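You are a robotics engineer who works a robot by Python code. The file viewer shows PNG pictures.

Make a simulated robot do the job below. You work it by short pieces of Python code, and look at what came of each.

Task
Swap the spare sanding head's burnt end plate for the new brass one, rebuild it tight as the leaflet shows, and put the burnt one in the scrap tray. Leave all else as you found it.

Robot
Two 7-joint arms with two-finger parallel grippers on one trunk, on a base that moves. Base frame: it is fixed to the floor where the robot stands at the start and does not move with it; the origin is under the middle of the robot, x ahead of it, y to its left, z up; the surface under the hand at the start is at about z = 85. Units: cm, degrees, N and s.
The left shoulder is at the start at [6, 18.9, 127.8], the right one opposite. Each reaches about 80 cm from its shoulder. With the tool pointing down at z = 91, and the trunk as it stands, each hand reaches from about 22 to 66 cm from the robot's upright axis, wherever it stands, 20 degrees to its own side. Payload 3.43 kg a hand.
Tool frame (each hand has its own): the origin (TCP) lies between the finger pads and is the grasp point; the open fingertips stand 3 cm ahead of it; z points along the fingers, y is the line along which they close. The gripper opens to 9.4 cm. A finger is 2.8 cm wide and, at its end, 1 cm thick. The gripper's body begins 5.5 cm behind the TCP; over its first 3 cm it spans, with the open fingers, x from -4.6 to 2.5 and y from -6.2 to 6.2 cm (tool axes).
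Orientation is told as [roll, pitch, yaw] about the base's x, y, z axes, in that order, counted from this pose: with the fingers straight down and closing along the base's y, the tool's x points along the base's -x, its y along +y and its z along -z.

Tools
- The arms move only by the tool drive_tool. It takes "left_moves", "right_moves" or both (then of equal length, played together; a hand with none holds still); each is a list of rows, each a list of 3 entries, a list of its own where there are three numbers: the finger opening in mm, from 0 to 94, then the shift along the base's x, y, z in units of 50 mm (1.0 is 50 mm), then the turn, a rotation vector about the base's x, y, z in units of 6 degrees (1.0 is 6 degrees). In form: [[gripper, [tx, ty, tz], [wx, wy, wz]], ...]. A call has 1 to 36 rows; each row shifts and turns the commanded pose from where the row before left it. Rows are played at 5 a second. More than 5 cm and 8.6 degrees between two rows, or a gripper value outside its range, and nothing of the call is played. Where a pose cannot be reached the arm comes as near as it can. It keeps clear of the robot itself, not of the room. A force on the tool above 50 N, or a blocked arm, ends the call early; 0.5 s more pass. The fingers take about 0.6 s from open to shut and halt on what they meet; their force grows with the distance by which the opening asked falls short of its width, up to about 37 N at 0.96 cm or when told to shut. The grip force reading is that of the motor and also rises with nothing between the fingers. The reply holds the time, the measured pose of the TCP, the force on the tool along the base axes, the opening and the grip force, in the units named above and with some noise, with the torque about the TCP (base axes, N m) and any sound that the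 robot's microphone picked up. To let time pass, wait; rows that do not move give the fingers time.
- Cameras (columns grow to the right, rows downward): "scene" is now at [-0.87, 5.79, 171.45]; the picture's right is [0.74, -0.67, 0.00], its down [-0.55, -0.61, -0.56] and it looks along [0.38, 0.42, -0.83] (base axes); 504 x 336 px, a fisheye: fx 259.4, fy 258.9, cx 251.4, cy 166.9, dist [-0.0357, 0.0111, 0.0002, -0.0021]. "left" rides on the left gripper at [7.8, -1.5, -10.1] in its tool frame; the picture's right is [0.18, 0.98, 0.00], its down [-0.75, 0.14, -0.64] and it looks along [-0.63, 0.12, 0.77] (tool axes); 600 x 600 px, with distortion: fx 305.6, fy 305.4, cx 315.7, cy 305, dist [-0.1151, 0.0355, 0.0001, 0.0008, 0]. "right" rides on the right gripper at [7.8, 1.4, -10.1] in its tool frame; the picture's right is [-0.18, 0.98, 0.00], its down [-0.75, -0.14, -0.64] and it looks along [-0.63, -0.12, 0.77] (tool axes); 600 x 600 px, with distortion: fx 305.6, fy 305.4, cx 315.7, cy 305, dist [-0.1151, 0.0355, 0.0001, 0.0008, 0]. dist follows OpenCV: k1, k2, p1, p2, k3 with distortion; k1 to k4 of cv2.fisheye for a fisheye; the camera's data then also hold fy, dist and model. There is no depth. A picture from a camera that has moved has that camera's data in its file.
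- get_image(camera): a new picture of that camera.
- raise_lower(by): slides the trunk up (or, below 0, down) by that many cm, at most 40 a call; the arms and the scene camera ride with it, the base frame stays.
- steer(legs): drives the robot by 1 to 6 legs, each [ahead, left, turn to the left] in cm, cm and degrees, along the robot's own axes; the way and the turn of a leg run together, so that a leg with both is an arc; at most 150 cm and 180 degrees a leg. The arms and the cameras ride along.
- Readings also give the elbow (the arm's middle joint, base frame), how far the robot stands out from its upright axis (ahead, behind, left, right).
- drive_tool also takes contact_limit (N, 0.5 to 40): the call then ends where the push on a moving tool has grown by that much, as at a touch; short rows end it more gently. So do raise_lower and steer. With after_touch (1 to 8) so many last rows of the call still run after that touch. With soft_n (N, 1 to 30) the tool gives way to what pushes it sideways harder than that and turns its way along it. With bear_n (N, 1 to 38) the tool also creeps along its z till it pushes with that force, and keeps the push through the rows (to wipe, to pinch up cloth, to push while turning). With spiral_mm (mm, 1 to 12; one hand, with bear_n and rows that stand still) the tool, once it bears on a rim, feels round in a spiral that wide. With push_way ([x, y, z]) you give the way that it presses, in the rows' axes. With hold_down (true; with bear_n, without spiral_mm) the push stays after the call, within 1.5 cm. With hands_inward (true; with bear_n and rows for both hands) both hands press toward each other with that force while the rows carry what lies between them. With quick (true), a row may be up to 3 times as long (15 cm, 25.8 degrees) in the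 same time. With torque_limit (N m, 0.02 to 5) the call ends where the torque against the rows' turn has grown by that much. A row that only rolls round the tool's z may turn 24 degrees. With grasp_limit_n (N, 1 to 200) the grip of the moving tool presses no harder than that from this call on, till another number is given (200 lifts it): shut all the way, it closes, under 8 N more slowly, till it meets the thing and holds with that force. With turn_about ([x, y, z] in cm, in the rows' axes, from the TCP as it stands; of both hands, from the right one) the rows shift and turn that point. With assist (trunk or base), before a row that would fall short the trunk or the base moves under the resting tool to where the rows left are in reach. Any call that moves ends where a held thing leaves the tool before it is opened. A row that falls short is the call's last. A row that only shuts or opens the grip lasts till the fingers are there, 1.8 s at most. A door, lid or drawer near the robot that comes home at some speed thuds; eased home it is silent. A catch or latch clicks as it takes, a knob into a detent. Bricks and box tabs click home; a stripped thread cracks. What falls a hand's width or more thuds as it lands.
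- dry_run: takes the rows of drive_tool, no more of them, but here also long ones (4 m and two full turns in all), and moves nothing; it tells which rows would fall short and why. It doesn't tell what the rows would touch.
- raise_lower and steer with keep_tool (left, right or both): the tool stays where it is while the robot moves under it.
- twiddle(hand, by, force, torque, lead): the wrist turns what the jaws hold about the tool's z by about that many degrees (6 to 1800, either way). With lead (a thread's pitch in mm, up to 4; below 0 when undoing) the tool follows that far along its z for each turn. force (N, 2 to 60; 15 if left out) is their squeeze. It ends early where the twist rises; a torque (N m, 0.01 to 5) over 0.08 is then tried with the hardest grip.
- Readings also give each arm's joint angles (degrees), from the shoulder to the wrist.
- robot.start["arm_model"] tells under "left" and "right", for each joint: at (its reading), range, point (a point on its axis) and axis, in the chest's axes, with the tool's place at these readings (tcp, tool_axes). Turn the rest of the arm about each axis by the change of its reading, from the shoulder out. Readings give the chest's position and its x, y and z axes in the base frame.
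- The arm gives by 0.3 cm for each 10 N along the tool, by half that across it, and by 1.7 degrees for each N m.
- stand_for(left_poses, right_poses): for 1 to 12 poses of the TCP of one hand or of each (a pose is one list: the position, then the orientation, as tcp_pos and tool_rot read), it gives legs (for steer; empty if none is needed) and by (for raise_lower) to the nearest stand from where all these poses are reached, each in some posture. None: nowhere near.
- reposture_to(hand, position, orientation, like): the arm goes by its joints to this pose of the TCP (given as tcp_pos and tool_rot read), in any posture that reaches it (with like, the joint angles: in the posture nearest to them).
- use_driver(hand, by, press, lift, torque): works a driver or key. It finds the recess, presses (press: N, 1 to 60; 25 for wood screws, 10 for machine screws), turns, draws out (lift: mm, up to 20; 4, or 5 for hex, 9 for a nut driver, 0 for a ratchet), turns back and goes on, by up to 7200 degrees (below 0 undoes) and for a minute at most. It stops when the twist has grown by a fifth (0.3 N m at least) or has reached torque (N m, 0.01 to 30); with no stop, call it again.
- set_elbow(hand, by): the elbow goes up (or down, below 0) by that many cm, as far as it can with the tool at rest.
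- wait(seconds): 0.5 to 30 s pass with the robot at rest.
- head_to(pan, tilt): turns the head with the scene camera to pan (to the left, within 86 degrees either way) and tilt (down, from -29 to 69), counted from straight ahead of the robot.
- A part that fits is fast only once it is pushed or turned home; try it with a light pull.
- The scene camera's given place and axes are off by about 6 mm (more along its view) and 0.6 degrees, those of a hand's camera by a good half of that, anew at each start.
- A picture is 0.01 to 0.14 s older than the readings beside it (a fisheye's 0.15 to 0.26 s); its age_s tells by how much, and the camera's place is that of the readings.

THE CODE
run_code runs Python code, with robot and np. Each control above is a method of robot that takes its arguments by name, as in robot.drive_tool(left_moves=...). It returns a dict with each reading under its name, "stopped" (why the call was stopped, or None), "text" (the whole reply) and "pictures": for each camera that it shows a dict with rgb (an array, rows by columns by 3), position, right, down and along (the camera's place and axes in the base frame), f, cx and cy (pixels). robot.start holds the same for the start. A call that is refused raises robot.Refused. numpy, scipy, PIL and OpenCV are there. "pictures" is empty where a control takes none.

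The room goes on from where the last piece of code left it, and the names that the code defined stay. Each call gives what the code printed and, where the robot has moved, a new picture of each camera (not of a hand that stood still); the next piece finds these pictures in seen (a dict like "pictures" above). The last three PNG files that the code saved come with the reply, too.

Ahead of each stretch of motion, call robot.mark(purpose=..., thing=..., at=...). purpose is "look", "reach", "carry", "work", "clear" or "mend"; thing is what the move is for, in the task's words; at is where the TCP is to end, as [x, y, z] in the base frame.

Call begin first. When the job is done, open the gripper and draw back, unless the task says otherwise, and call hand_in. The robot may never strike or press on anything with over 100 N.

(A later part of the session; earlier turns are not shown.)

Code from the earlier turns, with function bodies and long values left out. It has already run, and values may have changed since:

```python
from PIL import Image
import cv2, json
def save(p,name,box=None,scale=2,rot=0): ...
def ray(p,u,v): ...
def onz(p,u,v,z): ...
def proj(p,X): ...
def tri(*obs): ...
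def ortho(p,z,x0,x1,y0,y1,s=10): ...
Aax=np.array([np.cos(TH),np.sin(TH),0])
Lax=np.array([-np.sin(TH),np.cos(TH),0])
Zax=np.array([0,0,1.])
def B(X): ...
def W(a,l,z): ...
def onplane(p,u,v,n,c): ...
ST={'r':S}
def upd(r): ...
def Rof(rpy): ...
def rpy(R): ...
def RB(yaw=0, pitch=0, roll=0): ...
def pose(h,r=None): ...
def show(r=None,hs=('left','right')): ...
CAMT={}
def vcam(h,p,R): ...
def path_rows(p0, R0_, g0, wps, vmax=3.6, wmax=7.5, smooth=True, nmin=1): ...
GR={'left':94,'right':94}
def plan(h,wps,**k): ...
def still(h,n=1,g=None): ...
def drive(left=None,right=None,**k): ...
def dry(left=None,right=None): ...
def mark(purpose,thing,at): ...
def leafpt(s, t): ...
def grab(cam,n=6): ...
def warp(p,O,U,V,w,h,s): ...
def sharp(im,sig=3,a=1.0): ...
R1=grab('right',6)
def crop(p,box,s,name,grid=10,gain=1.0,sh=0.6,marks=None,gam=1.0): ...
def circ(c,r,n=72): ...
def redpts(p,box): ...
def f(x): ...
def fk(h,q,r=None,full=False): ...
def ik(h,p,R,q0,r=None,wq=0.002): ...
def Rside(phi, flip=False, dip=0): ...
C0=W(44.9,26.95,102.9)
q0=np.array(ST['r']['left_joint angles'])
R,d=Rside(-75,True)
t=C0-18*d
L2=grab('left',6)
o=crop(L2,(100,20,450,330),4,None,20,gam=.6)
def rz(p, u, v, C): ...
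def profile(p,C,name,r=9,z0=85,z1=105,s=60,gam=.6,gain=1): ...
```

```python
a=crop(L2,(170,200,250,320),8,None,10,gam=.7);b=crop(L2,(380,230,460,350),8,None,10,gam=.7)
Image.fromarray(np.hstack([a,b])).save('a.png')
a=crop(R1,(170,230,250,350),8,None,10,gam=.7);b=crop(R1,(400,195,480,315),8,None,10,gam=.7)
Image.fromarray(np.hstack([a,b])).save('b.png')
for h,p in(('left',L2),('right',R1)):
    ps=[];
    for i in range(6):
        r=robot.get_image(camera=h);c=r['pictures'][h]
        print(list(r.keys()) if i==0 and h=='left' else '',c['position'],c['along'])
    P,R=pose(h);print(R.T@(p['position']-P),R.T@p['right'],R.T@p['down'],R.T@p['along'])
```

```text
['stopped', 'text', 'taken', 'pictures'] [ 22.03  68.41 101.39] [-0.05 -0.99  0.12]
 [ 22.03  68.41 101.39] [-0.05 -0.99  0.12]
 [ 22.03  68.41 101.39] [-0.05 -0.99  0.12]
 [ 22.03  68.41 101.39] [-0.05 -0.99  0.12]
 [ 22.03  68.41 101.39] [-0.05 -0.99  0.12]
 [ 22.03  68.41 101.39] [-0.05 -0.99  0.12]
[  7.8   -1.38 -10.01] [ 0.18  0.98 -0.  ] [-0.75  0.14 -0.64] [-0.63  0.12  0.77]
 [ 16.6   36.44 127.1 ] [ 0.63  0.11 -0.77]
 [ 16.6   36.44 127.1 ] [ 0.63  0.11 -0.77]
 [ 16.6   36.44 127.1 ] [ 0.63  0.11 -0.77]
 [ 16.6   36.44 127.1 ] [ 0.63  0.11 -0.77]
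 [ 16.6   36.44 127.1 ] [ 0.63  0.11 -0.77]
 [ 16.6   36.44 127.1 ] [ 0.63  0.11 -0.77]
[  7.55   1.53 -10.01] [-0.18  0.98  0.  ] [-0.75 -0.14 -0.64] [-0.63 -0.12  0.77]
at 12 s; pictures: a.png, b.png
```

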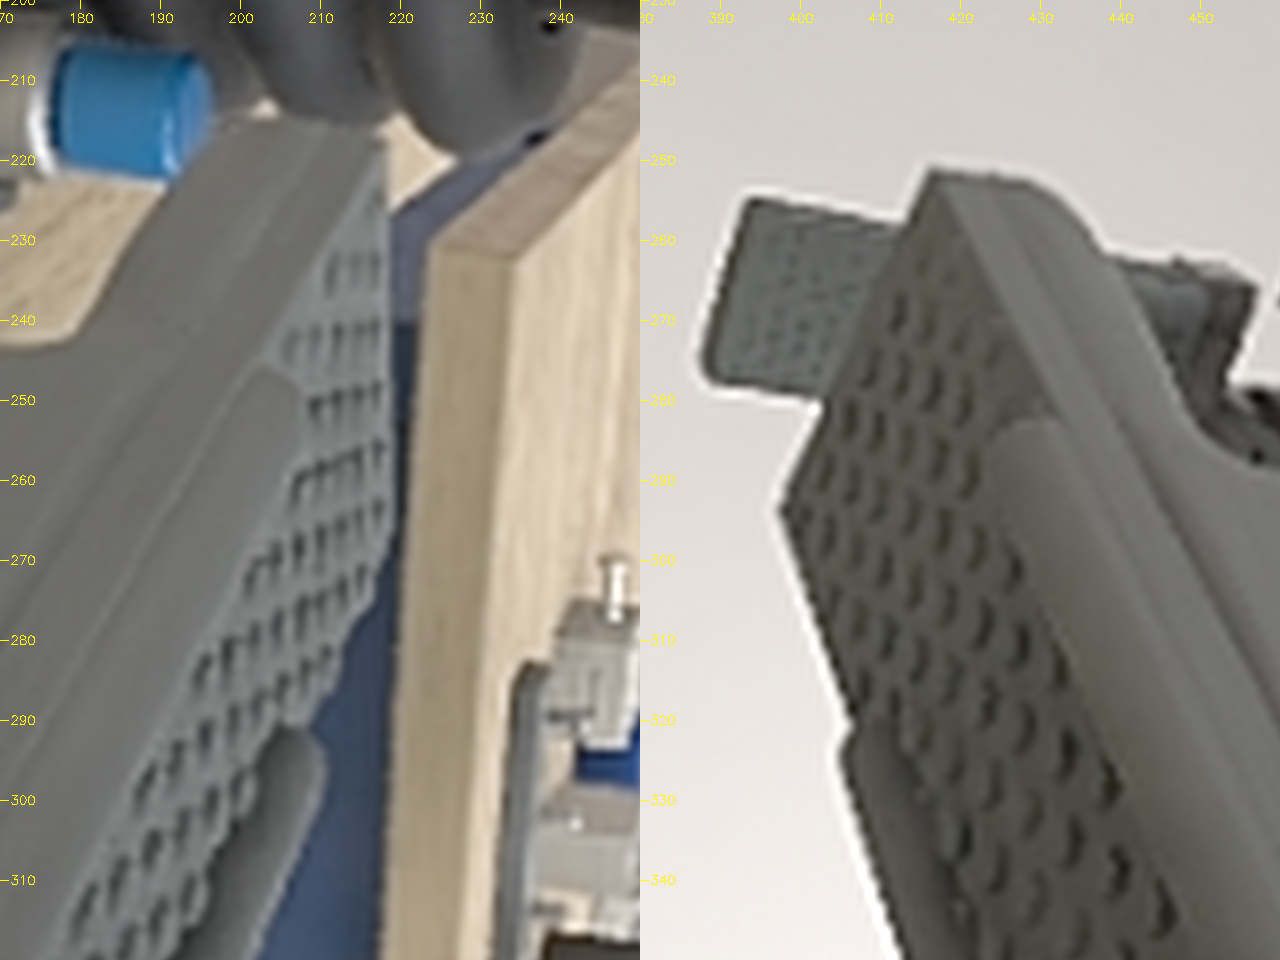

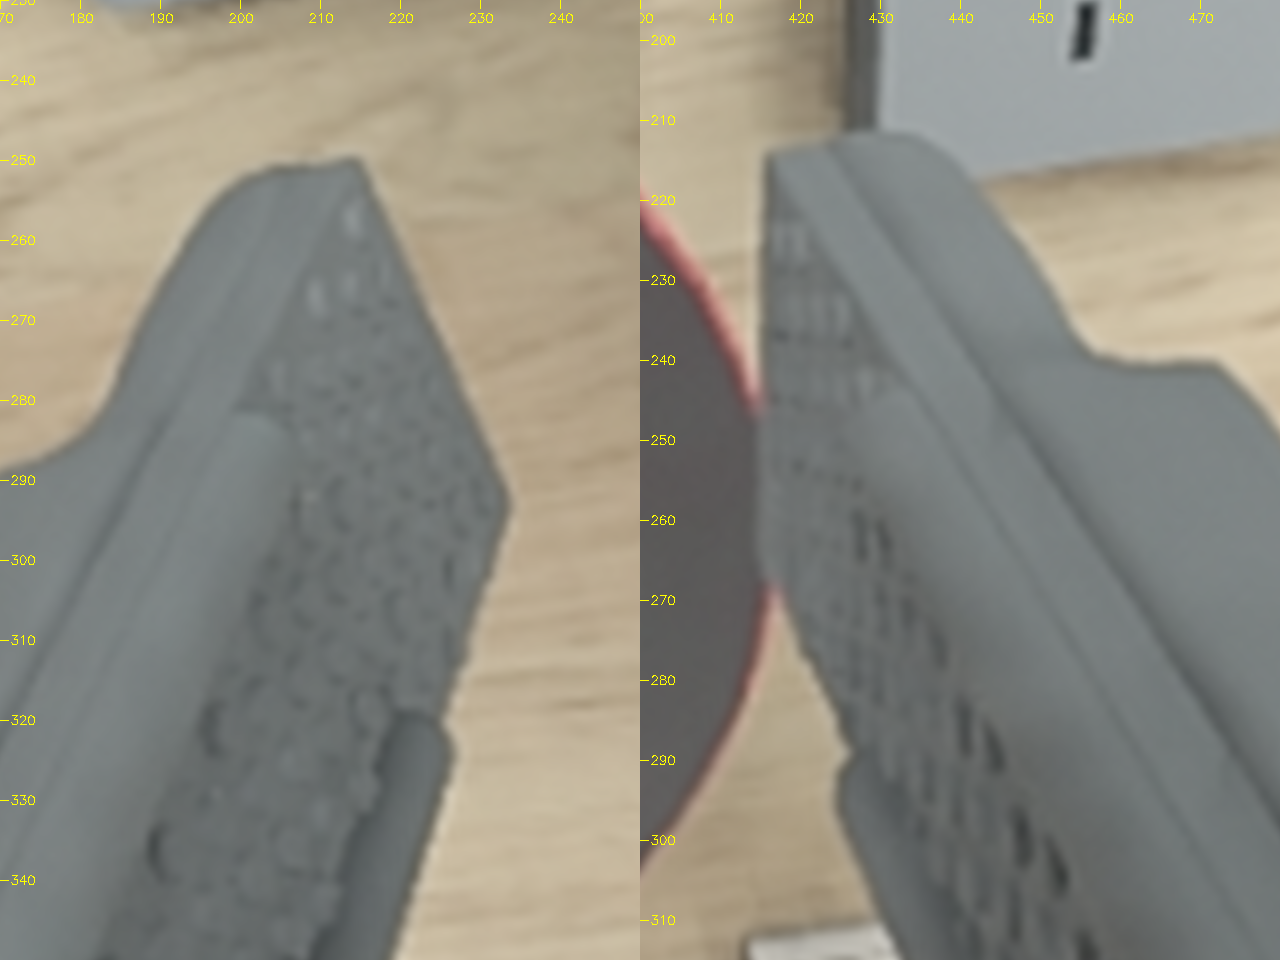

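```python
TIP={'left':[(218,217.3),(218.8,267.5),(416.2,251.3),(397.3,293.7)],'right':[(214.8,249.8),(233.8,293),(415.7,214.3),(414.8,264.5)]}
for h,p in(('left',L2),('right',R1)):
    P,R=pose(h)
    t=dict(p);t['position']=np.array([7.8,-1.5 if h=='left' else 1.4,-10.1])
    for k in('right','down','along'): t[k]=np.mean([R.T@p[k],CAMT[h][k]],0)
    print(h,[onplane(t,u,v,Zax,3.0) for u,v in TIP[h]])
    print(h,[onplane(t,u,v,np.array([0,1,0]),y) for (u,v),y in zip(TIP[h],(-4.715,-4.715,4.715,4.715))])
print(robot.get_image(camera='left')['text'])
```

```text
left [array([ 1.37, -4.87,  3.  ]), array([-1.41, -4.85,  3.  ]), array([1.34, 4.74, 3.  ]), array([-1.36,  4.73,  3.  ])]
left [array([ 1.66, -4.71,  2.41]), array([-1.04, -4.71,  2.47]), array([1.37, 4.71, 2.95]), array([-1.34,  4.71,  2.97])]
right [array([ 1.43, -4.85,  3.  ]), array([-1.31, -4.85,  3.  ]), array([1.5 , 4.85, 3.  ]), array([-1.25,  4.84,  3.  ])]
right [array([ 1.57, -4.71,  2.71]), array([-1.1 , -4.71,  2.71]), array([1.74, 4.71, 2.49]), array([-0.93,  4.71,  2.54])]
taken
at 12 s; pictures: none, as the robot has not moved
```

```python
CX=W(44.9,26.95,0)
R,d=Rside(-75,True);zp=102.33
t=CX-9.6*d+zp*Zax
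mark('reach','sanding pad',CX-9.05*d+zp*Zax)
r=drive(left=plan('left',[(t-3*d,R,40),(t,R,34)],vmax=2.2));show(hs=['left'])
p,_=pose('left');print('r',(CX-p)@d)
r=drive(left=[[34,list(d*0.15/5),[0,0,0]] for _ in range(6)],contact_limit=2.5);show(hs=['left'])
p,_=pose('left');print('r',(CX-p)@d)
L3=grab('left',4)
o=crop(L3,(220,120,420,340),6,None,20,gam=.6)
Image.fromarray(o).rotate(90,expand=True).save('a.png')
```

```text
t 13.6 stopped: None
left B [ 42.51  36.17 102.47] rpy [  90.     0.4 -165.5] F [ 0.45 -0.49 -0.1 ] M [-0.02 -0.   -0.02] w 3.41 gf 0.1 q [19.9, 56.5, 48.0, 73.7, -95.3, -90.1, -88.7]
  > left joints allow a turn about the tool's z of: [90.0, -270.0]
r 9.528269938752457
t 15.1 stopped: stopped in row 5 (left hand): the force on the tool changed by as much as was asked; the commanded pose now lies on the row's line, as far along as the tool got
left B [ 42.81  35.71 102.38] rpy [  90.     0.4 -165.5] F [-0.37  1.    0.9 ] M [-0.01 -0.03 -0.01] w 3.41 gf 0.0 q [19.0, 56.5, 48.1, 73.7, -94.4, -90.0, -88.7]
  > left joints allow a turn about the tool's z of: [90.0, -270.0]
  > stopped in row 5 (left hand): the force on the tool changed by as much as was asked; the commanded pose now lies on the row's line, as far along as the tool got
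r 9.002952360441597
at 15 s; pictures: scene, left, a.png
```

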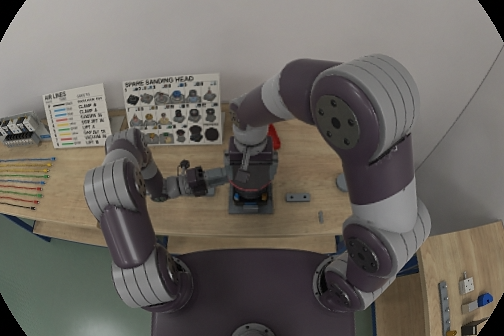

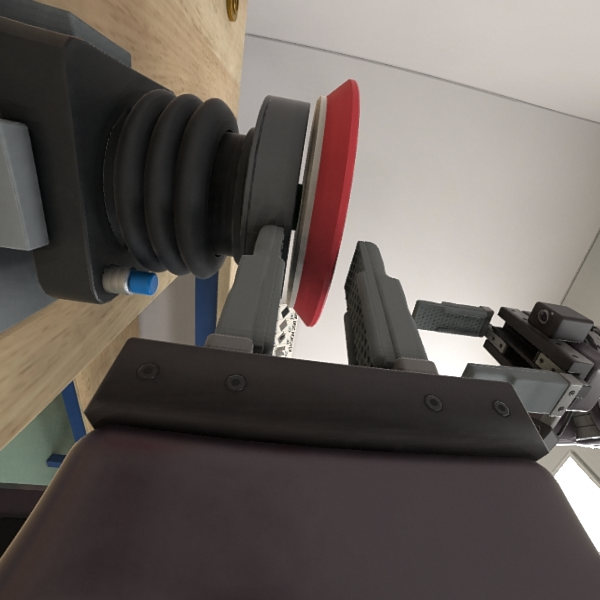

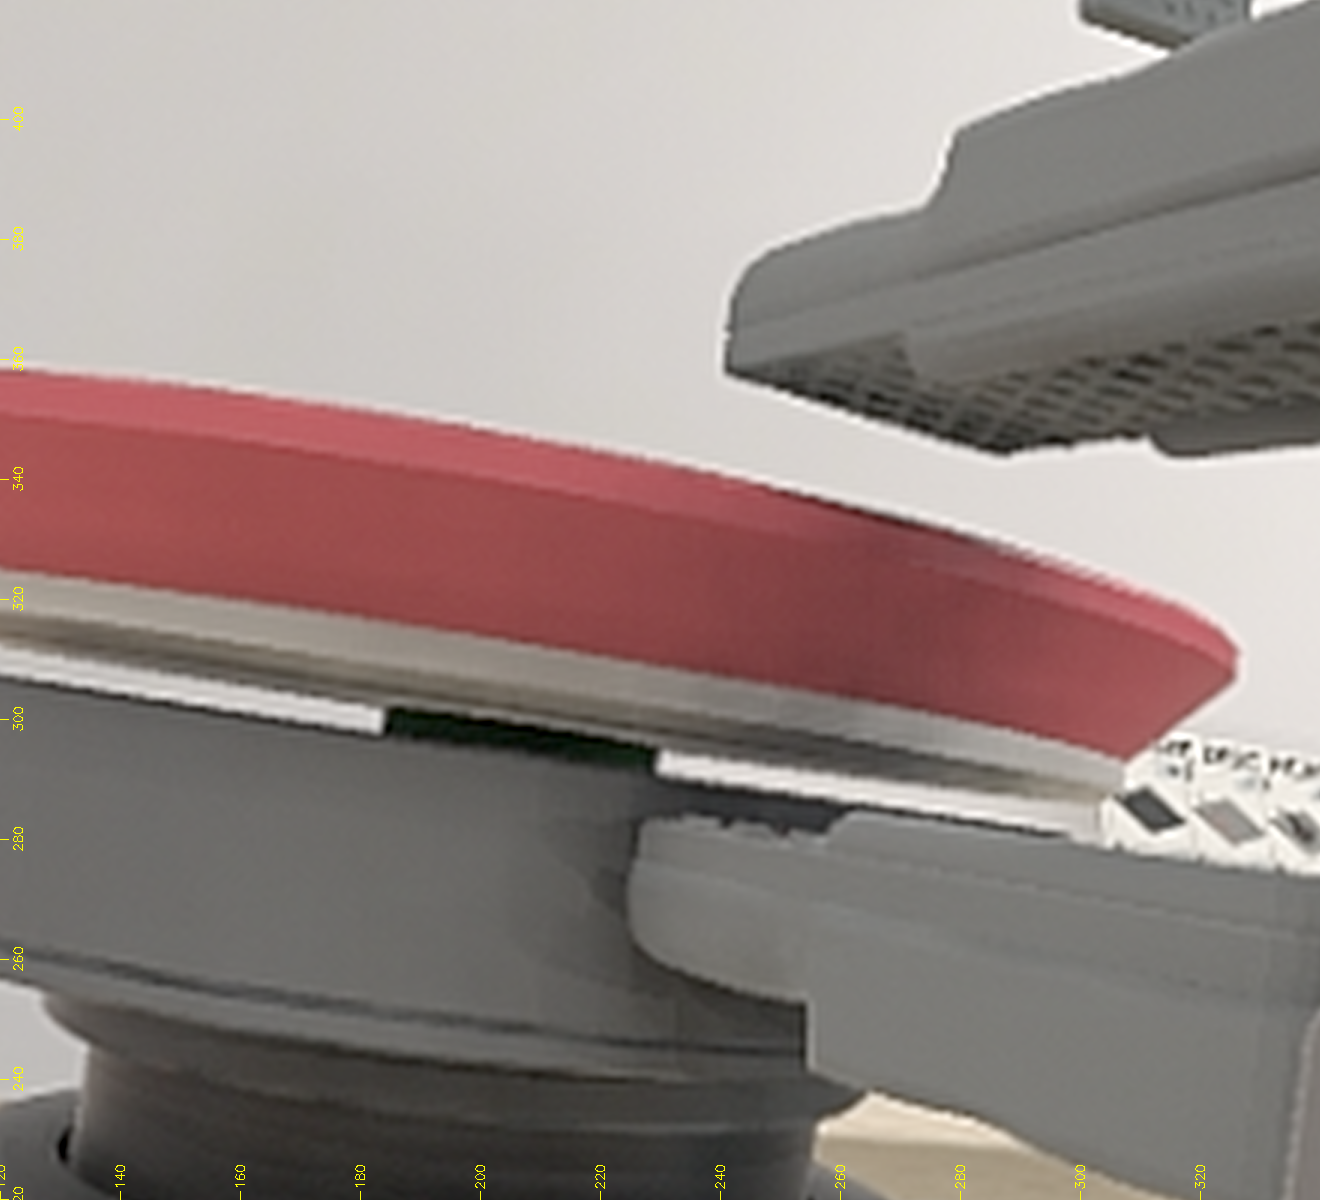

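```python
mark('reach','sanding pad',pose('left')[0])
r=drive(left=[[28,list(-d*0.04/5),[0,0,0]],[22,[0,0,0],[0,0,0]],[17,[0,0,0],[0,0,0]],[12,[0,0,0],[0,0,0]],[6,[0,0,0],[0,0,0]],[6,[0,0,0],[0,0,0]]]);show(hs=['left'])
p,_=pose('left');print('r',(CX-p)@d)
L4=grab('left',4)
o=crop(L4,(220,120,420,340),6,None,20,gam=.6)
Image.fromarray(o).rotate(90,expand=True).save('a.png')
```

```text
t 16.8 stopped: None
left B [ 42.7   35.78 102.25] rpy [  89.8    0.2 -165.6] F [0.19 0.78 0.3 ] M [ 0.01 -0.   -0.03] w 1.8 gf 37.2 q [19.0, 56.7, 48.0, 73.6, -94.5, -90.0, -88.4]
  > left joints allow a turn about the tool's z of: [90.0, -270.0]
r 9.097618292463261
at 17 s; pictures: scene, left, a.png
```

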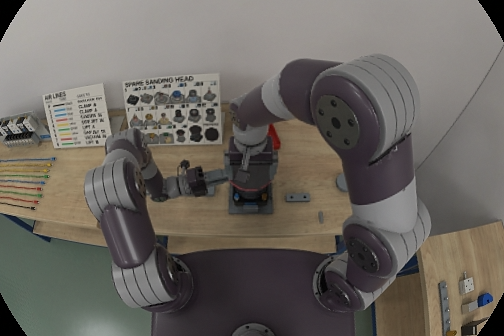

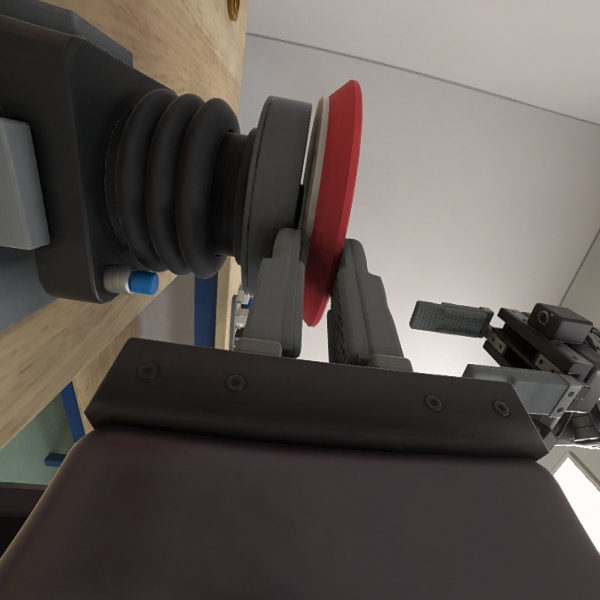

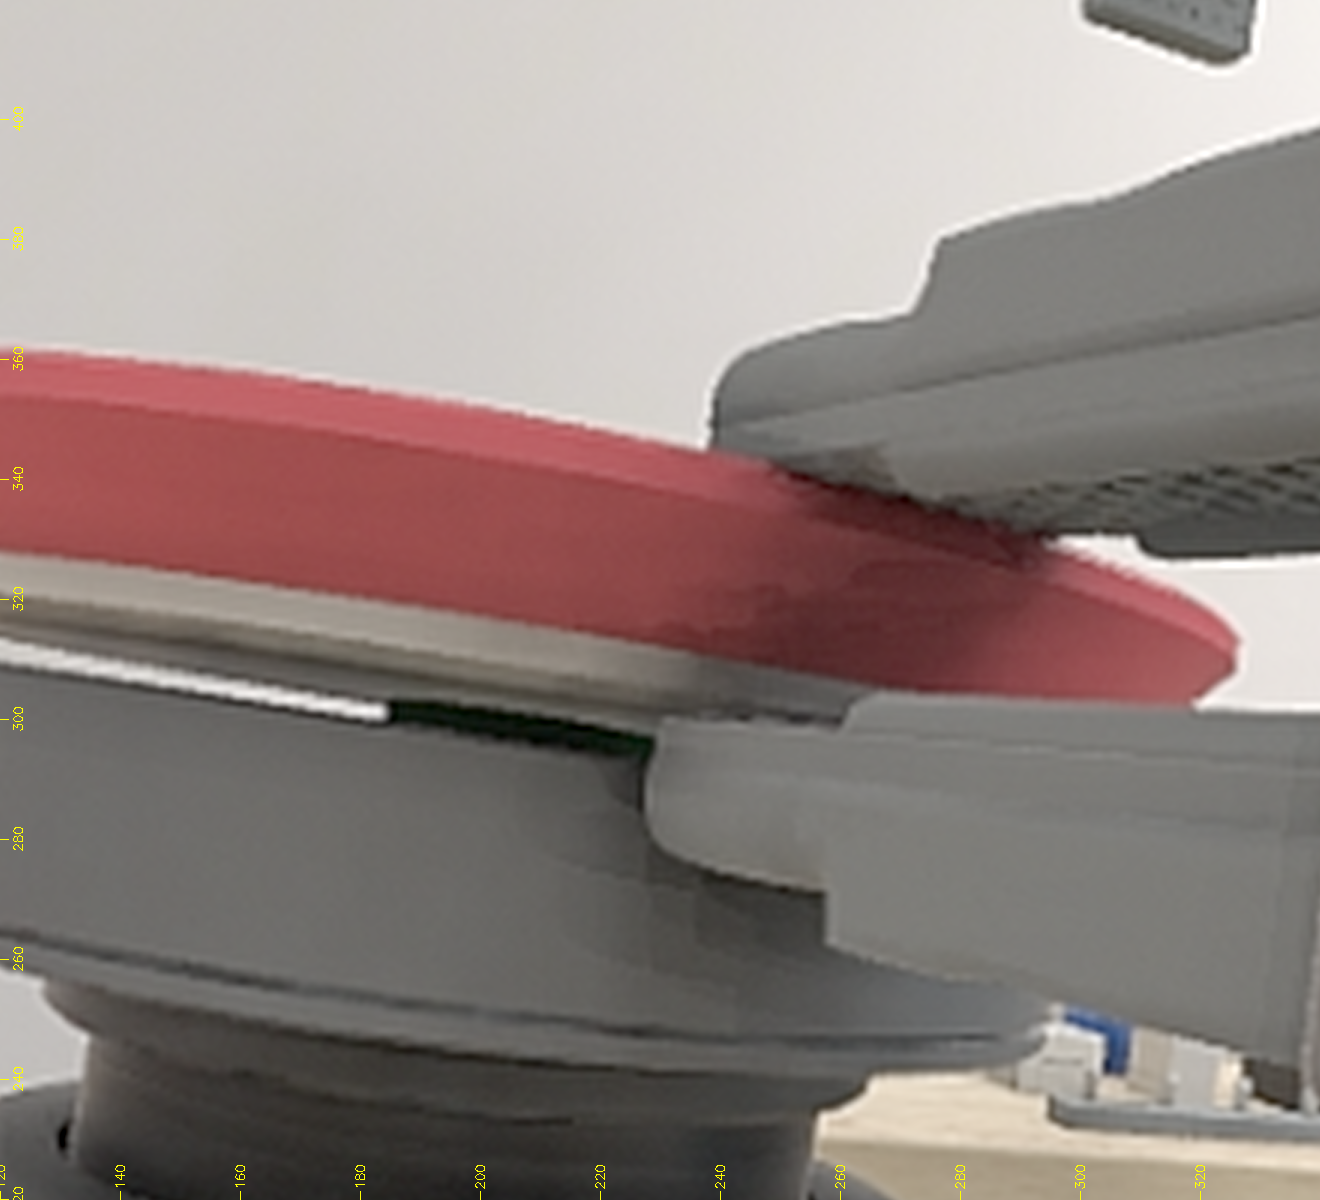

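```python
def meas(h,n=3):
    return pose(h)
REC={}
REC['pad']=pose('left')
p,R=pose('left')
mark('work','sanding pad',p+[0,0,.6])
r=drive(left=[[6,[0,0,.1/5],[0,0,0]] for _ in range(6)]+still('left',2,6),contact_limit=6);show(hs=['left'])
L5=grab('left',4)
profile(L5,C0,'a.png',z0=95,z1=106,s=70)
```

```text
t 18.0 stopped: stopped in row 3 (left hand): the force on the tool changed by as much as was asked; the commanded pose now lies on the row's line, as far along as the tool got
left B [ 42.65  35.78 102.25] rpy [  89.7    0.2 -165.5] F [ 0.68 -1.01  0.2 ] M [ 0.11 -0.01  0.08] w 1.8 gf 36.8 q [19.1, 56.4, 48.2, 73.8, -94.4, -89.8, -88.7]
  > left joints allow a turn about the tool's z of: [90.0, -270.0]
  > stopped in row 3 (left hand): the force on the tool changed by as much as was asked; the commanded pose now lies on the row's line, as far along as the tool got
at 18 s; pictures: scene, a.png
```

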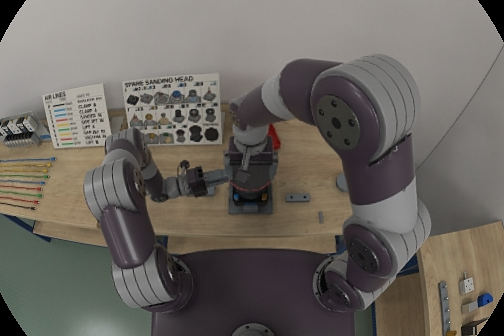

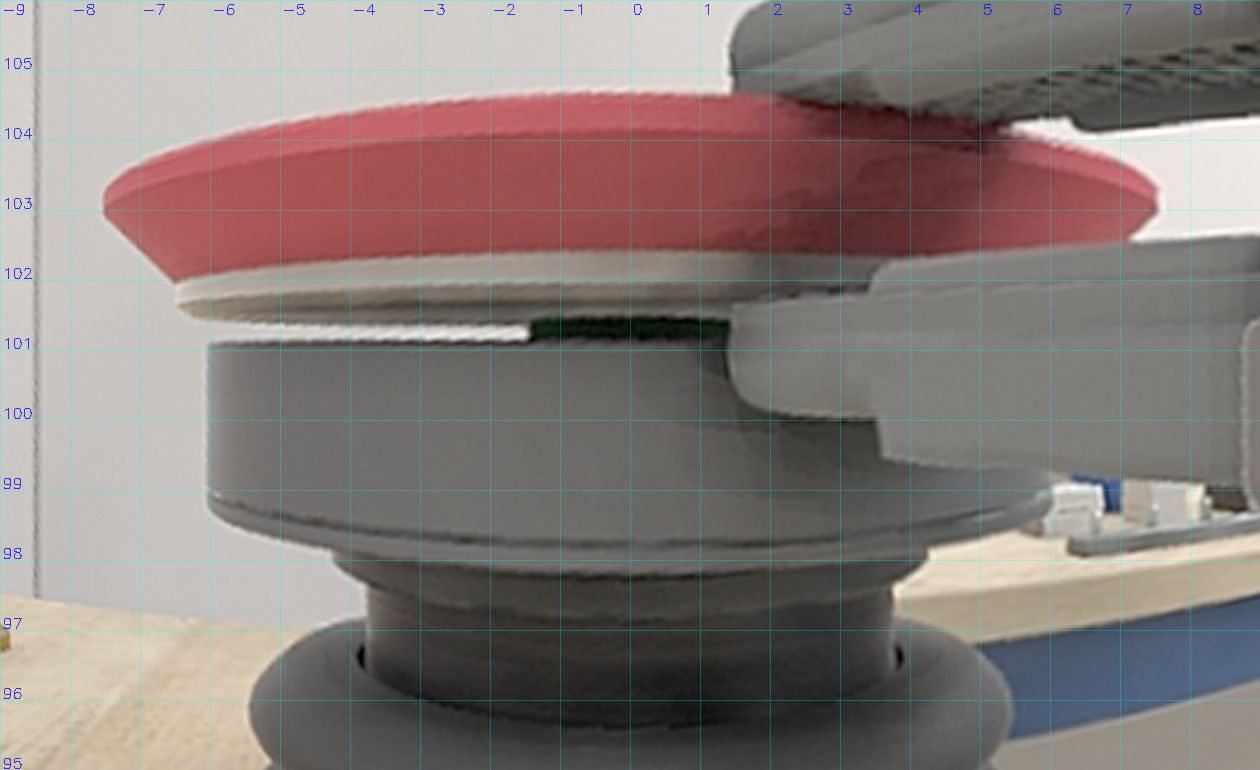

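```python
def axm(h,r=None,C=None):
    r=r or ST['r'];C=CX if C is None else C
    p=np.array(r[h+'_tcp_pos']);F=np.array(r[h+'_ft_force']);M=np.array(r[h+'_moment'])
    dd=(p-C)/100;dd[2]=0
    return M+np.cross(dd,F)
def turn_axis(h,deg,step=2,dz=0,g=None,**k):
    p,R=pose(h);v=CX-p;v[2]=0
    n=int(np.ceil(abs(deg)/step))
    rows=[[GR[h] if g is None else g,[0,0,dz/n/5],[0,0,deg/n/6]] for _ in range(n)]
    return drive(**{h:rows},turn_about=list(map(float,v)),**k)
p,R=pose('left');R2,d2=Rside(-65,True)
mark('work','sanding pad',CX-9.1*d2+p[2]*Zax)
r=turn_axis('left',10,step=1.5,contact_limit=12);show(hs=['left']);print('axis moment',axm('left'))
```

```text
t 19.9 stopped: None
left B [ 41.27  35.3  102.36] rpy [  89.7    0.1 -155.6] F [-0.08 -0.5  -0.3 ] M [ 0.18  0.09 -0.03] w 1.8 gf 36.9 q [19.0, 52.5, 54.2, 80.3, -84.5, -90.3, -97.2]
  > left joints allow a turn about the tool's z of: [80.0, -280.0]
axis moment [ 0.12  0.13 -0.  ]
at 20 s; pictures: scene, left
```

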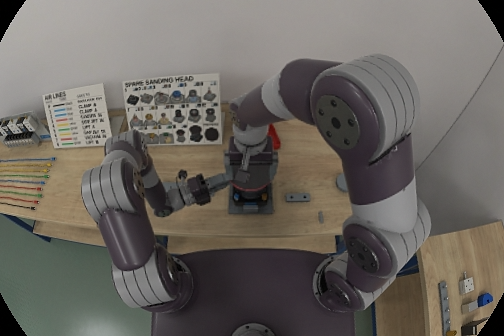

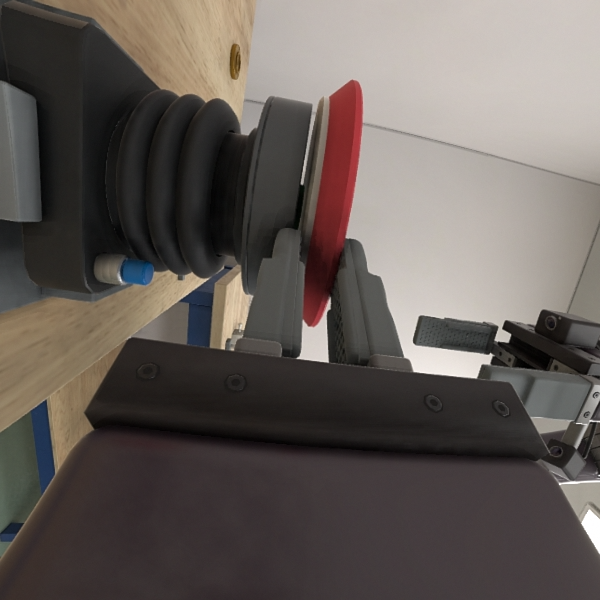

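```python
R2,d2=Rside(-83,True)
mark('work','sanding pad',CX-9.1*d2+102.3*Zax)
r=turn_axis('left',-18,step=1.5,contact_limit=3);show(hs=['left']);print('axis moment',axm('left'))
```

```text
t 22.7 stopped: None
left B [ 43.96  35.95 102.29] rpy [  90.     0.  -173.7] F [ 0.74  0.25 -0.1 ] M [ 0.18 -0.03  0.  ] w 1.8 gf 36.8 q [18.0, 61.0, 42.9, 67.0, -101.4, -91.8, -81.2]
  > left joints allow a turn about the tool's z of: [100.0, -260.0]
axis moment [ 0.17  0.04 -0.07]
at 23 s; pictures: scene, left
```

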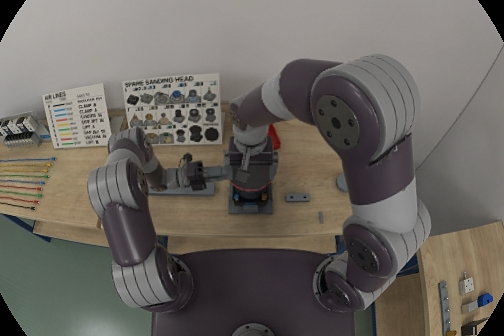

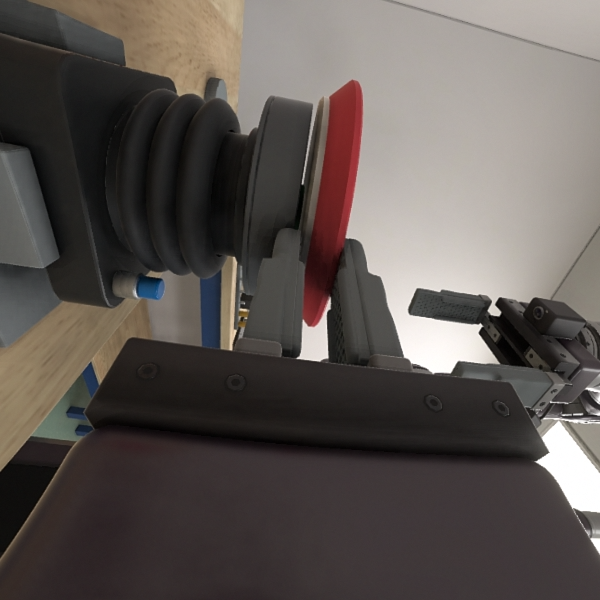

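```python
p,R=pose('left');REC['pad2']=(p,R)
mark('work','sanding pad',p+[0,0,1.5])
for i in range(10):
    r=drive(left=[[6,[0,0,.08/5],[0,0,0]]])
    F=B(r['left_ft_force']);print(i,B(r['left_tcp_pos']),F,B(r['left_moment']),B(axm('left')),r['left_grip_width'],r['left_tool_rot'],r['stopped'],[l for l in r['text'].split('\n') if 'sound' in l or 'heard' in l])
    if F[2]<-11: break
L5=grab('left',4)
profile(L5,C0,'a.png',z0=85,z1=106,s=60)
```

```text
0 [ 43.95  35.93 102.33] [-1.45  0.13  1.7 ] [ 0.23  0.04 -0.04] [0.38 0.06 0.09] 1.8 [89.8, 0.0, -152.8] None []
1 [ 44.02  35.93 102.37] [-0.75  0.29 -2.6 ] [ 0.42  0.04 -0.08] [ 0.19  0.02 -0.02] 1.8 [89.3, 0.1, -152.7] None []
2 [ 44.04  35.95 102.41] [-0.03 -1.49 -3.4 ] [ 0.48  0.07 -0.01] [0.17 0.05 0.01] 1.8 [89.3, 0.1, -152.7] None []
3 [ 44.    35.86 102.54] [ 0.79 -1.58 -5.8 ] [0.56 0.01 0.04] [ 0.04 -0.04 -0.02] 1.8 [89.2, 0.0, -152.5] None []
4 [ 44.01  35.86 102.56] [-0.32 -2.23 -9.1 ] [ 0.63  0.05 -0.05] [-0.18 -0.03 -0.  ] 1.8 [89.1, 0.0, -152.6] None []
5 [ 44.03  35.84 102.58] [ -0.79  -2.91 -14.2 ] [ 0.7   0.06 -0.08] [-0.57 -0.07  0.02] 1.8 [89.0, 0.0, -152.7] None []
at 25 s; pictures: scene, a.png
```

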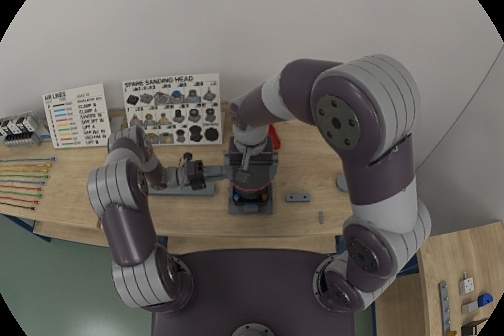

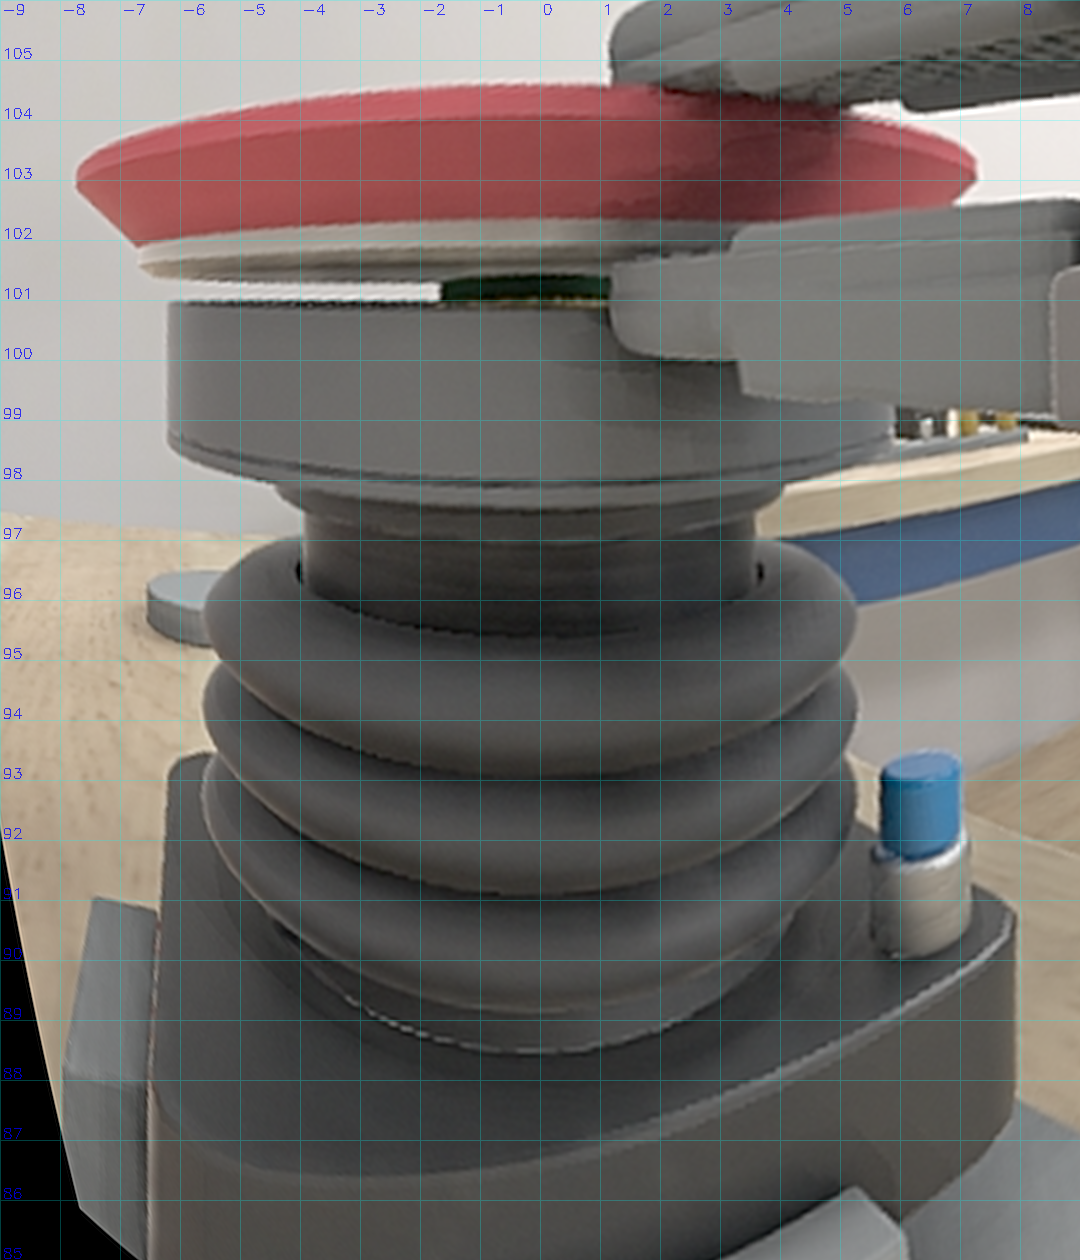

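```python
def extra(r): return [ln for ln in r['text'].split('\n') if not (ln.startswith('left_') or ln.startswith('right_') or 'joints allow' in ln or ln.split(':')[0] in('clock','trunk travel left (down, up)','robot x, y, heading','stands out','chest position','chest axes','head pan, tilt'))]
for i in range(6):
    r=drive(left=[[6,[0,0,.08/5],[0,0,0]]])
    F=B(r['left_ft_force']);print(i,B(r['left_tcp_pos']),F,B(r['left_moment']),B(axm('left')),r['left_grip_width'],r['left_tool_rot'],extra(r))
    if F[2]<-22 or F[2]>-8: break
L6=grab('left',4)
profile(L6,C0,'a.png',z0=85,z1=106,s=60)
```

```text
0 [ 43.97  36.02 102.72] [-0.43  0.27 -1.7 ] [ 0.17  0.04 -0.03] [0.01 0.03 0.01] 1.8 [90.1, 0.0, -152.7] ['heard: pop, pop']
at 26 s; pictures: scene, left, a.png
```

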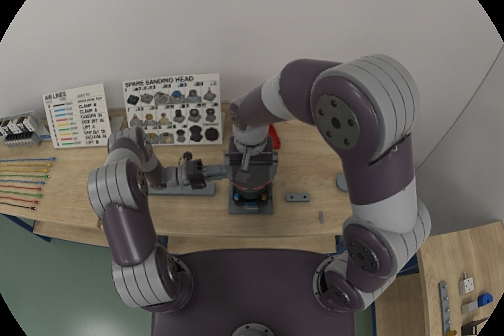

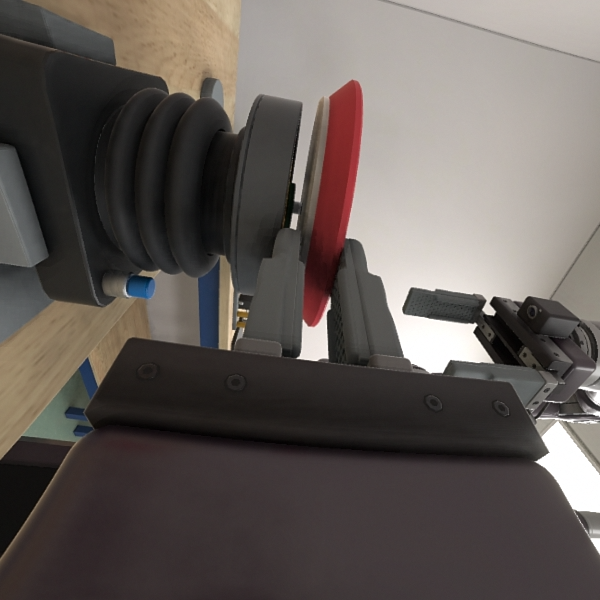

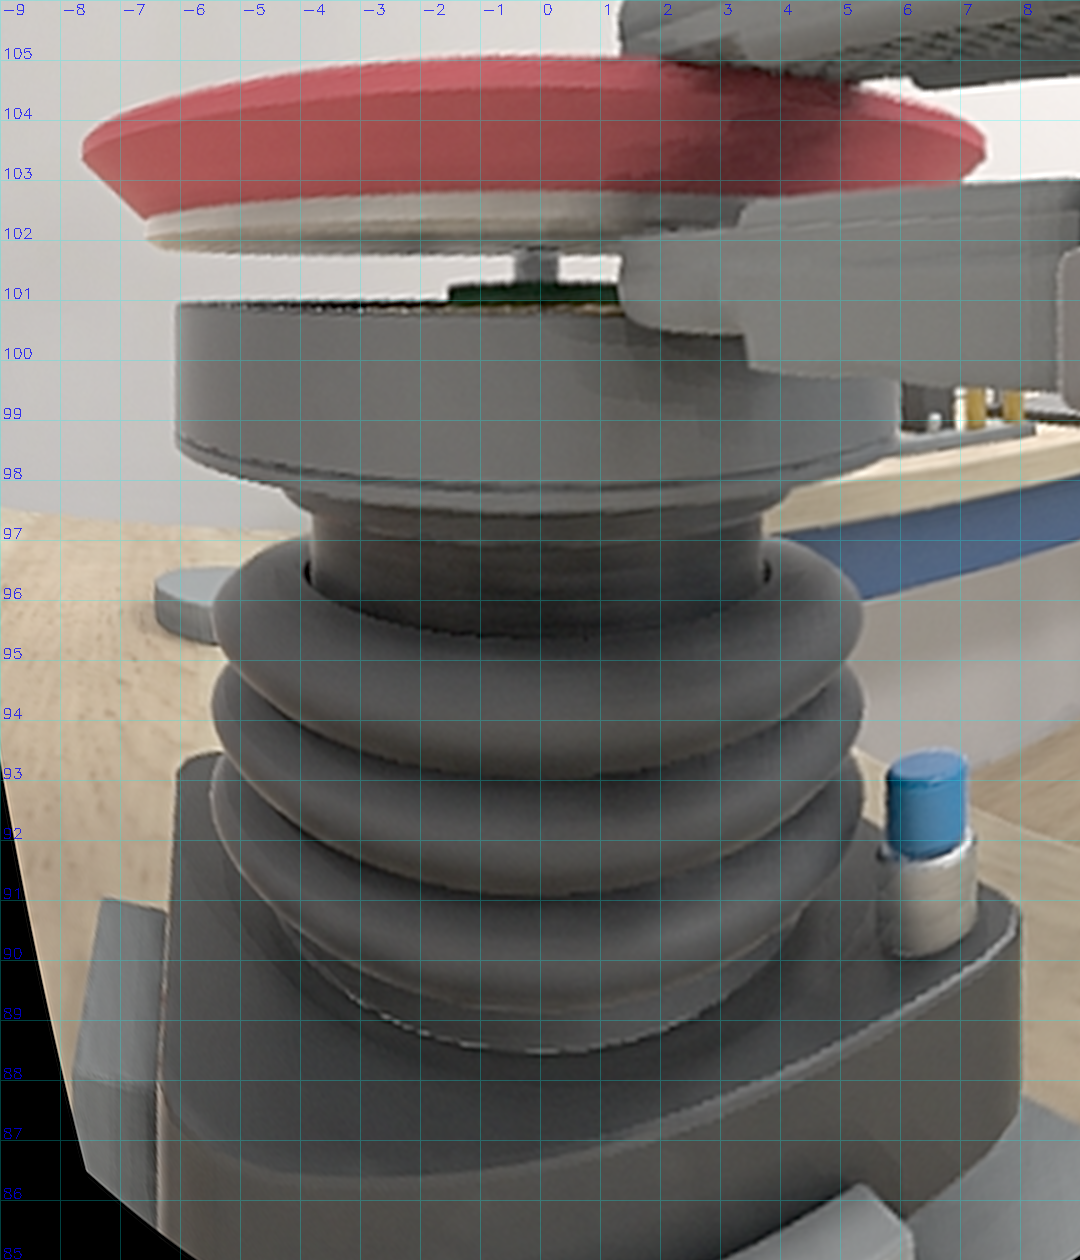

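```python
p,R=pose('left');REC['pad_free']=(p,R)
R,d=Rside(-83,True)
t=CX-27*d+104.6*Zax
mark('carry','sanding pad',t)
r=drive(left=[[6,[0,0,z/5],[0,0,0]] for z in(.3,.5,.6,.6)],contact_limit=5);show(hs=['left'])
L7=grab('left',4);profile(L7,C0,'a.png',z0=96,z1=108,s=70)
if not r['stopped']:
    r=drive(left=plan('left',[(t,R)],vmax=2.5));show(hs=['left'])
R2=grab('right',6);L8=grab('left',4)
crop(R2,(270,190,400,320),9,'b.png',10,gam=.7)
```

```text
t 26.8 stopped: None
left B [ 43.91  35.83 104.95] rpy [  90.     0.  -173.5] F [ 0.01  0.32 -1.1 ] M [0.17 0.01 0.03] w 1.8 gf 37.0 q [18.0, 55.0, 44.0, 71.5, -101.3, -91.7, -80.8]
  > left joints allow a turn about the tool's z of: [100.0, -260.0]
t 28.9 stopped: None
left B [ 41.59  53.98 104.44] rpy [  90.     0.3 -172.9] F [-0.04 -0.09 -2.8 ] M [ 0.15  0.06 -0.02] w 1.8 gf 36.3 q [42.4, 65.8, 34.3, 57.4, -123.2, -102.7, -71.7]
  > left joints allow a turn about the tool's z of: [110.0, -240.0]
at 29 s; pictures: scene, left, a.png, b.png
```

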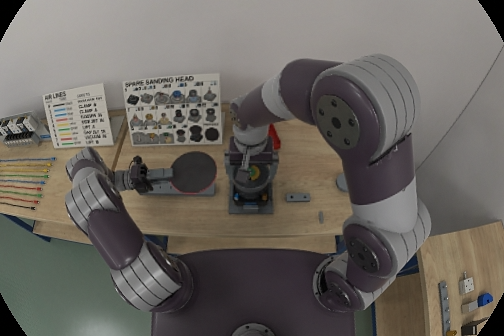

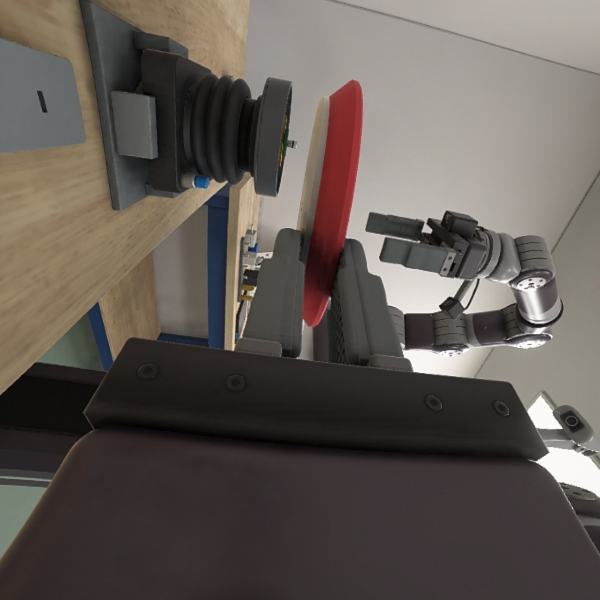

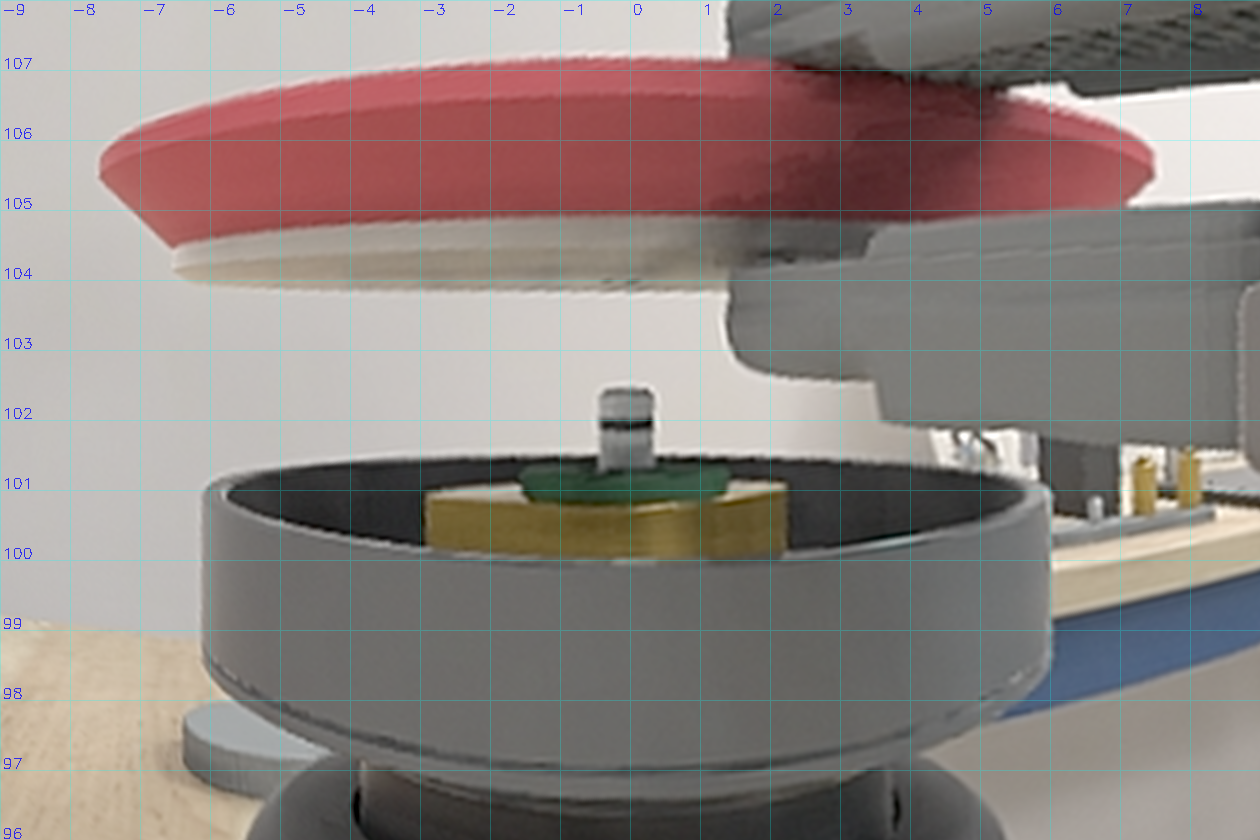

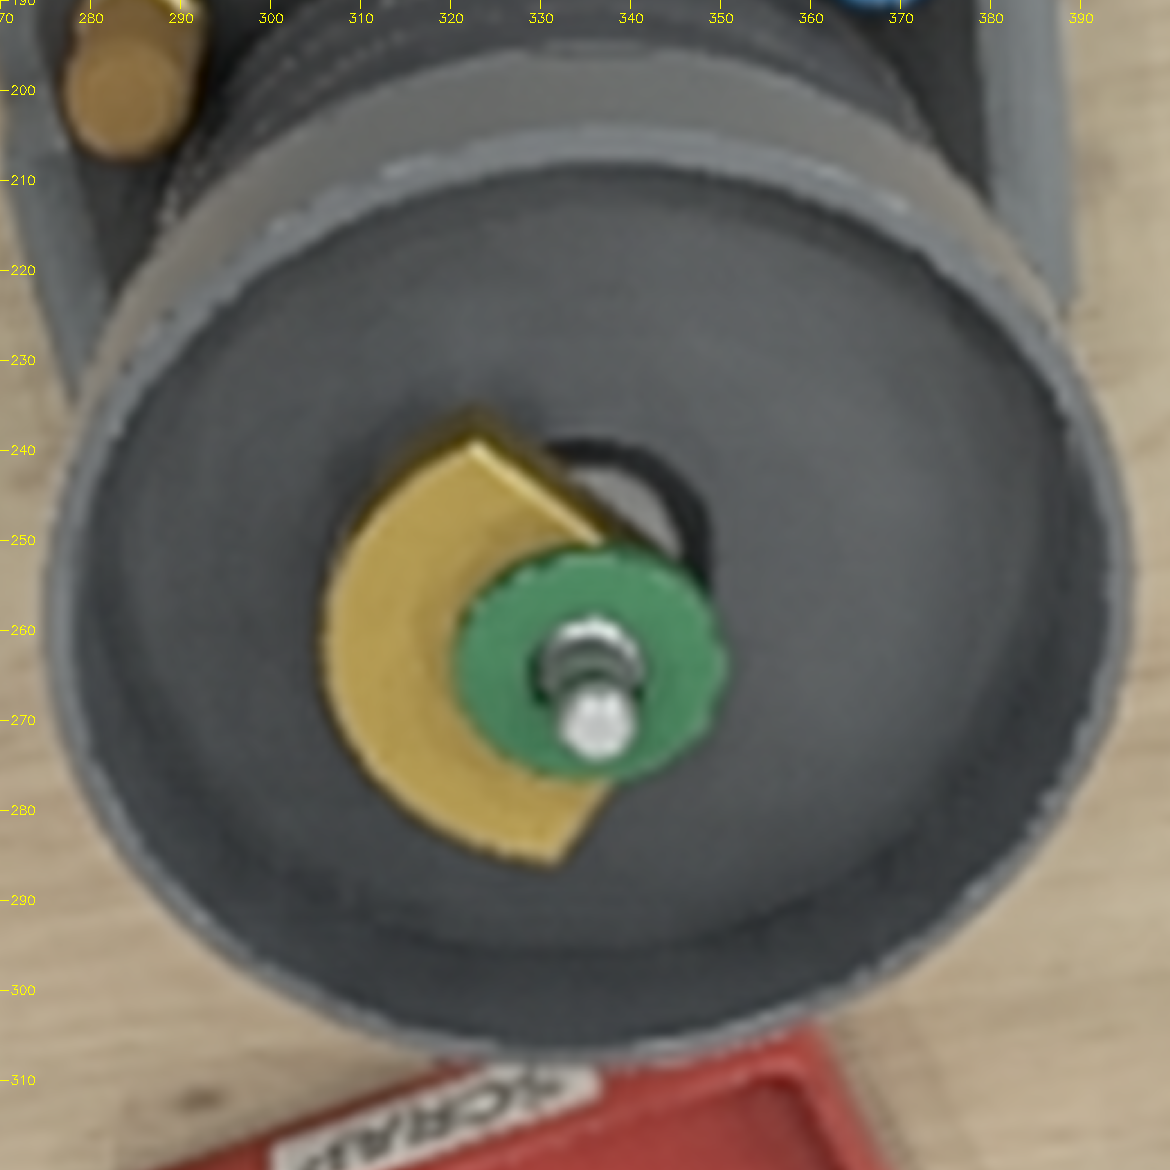

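```python
def top(p,z,a0,l0,r,s,name=None,gam=.7,gain=1,rings=None,step=1,sh=.5):
    n=int(2*r*s)
    aa,ll=np.meshgrid(a0+r-np.arange(n)/s,l0+r-np.arange(n)/s,indexing='ij')
    X=aa.reshape(-1,1)*Aax+ll.reshape(-1,1)*Lax+z*Zax
    uv=proj(p,X).astype(np.float32)
    im=cv2.remap(np.asarray(p['rgb'],np.float32),uv[:,0].reshape(n,n),uv[:,1].reshape(n,n),cv2.INTER_LANCZOS4)
    im=sharp(255*(np.clip(im*gain,0,255)/255)**gam,s/14,sh).copy();ov=im.copy()
    for a in np.arange(np.ceil((a0-r)/step)*step,a0+r,step):
        y=int(round((a0+r-a)*s));cv2.line(ov,(0,y),(n,y),(0,255,255),1);cv2.putText(im,'%g'%a,(2,y-2),0,.5,(255,0,0),1)
    for l in np.arange(np.ceil((l0-r)/step)*step,l0+r,step):
        x=int(round((l0+r-l)*s));cv2.line(ov,(x,0),(x,n),(0,255,255),1);cv2.putText(im,'%g'%l,(x+2,14),0,.5,(255,0,0),1)
    im=cv2.addWeighted(im,.8,ov,.2,0)
    for (a,l,rr) in rings or []:
        for t in np.linspace(0,2*np.pi,max(16,int(rr*s/2)),endpoint=False):
            cv2.circle(im,(int(round((l0+r-l-rr*np.sin(t))*s)),int(round((a0+r-a-rr*np.cos(t))*s))),1,(255,0,255),-1)
    if name: Image.fromarray(im).save(name)
    return im
top(R2,100.95,44.9,26.95,7,80,'a.png',rings=[(44.9,26.95,6),(44.9,26.95,3.1)])
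print('stud',B(onz(R2,336.4,270.3,102.4)),'washer',B(onz(R2,335.7,264.2,101.33)))
print(proj(L7,[W(44.95,26.95,102.4)]),proj(L8,[W(44.95,26.95,102.4)]))
crop(L8,(240,70,320,210),8,'b.png',10,gam=.7,marks=[[W(44.95,26.95,102.4)]])
top(R2,85,50,5,26,20,'c.png',step=5,gam=1)
```

```text
stud [ 44.67  27.   102.4 ] washer [ 44.65  26.99 101.33]
[[277.08 203.47]] [[297.2  144.08]]
at 29 s; pictures: a.png, b.png, c.png
```

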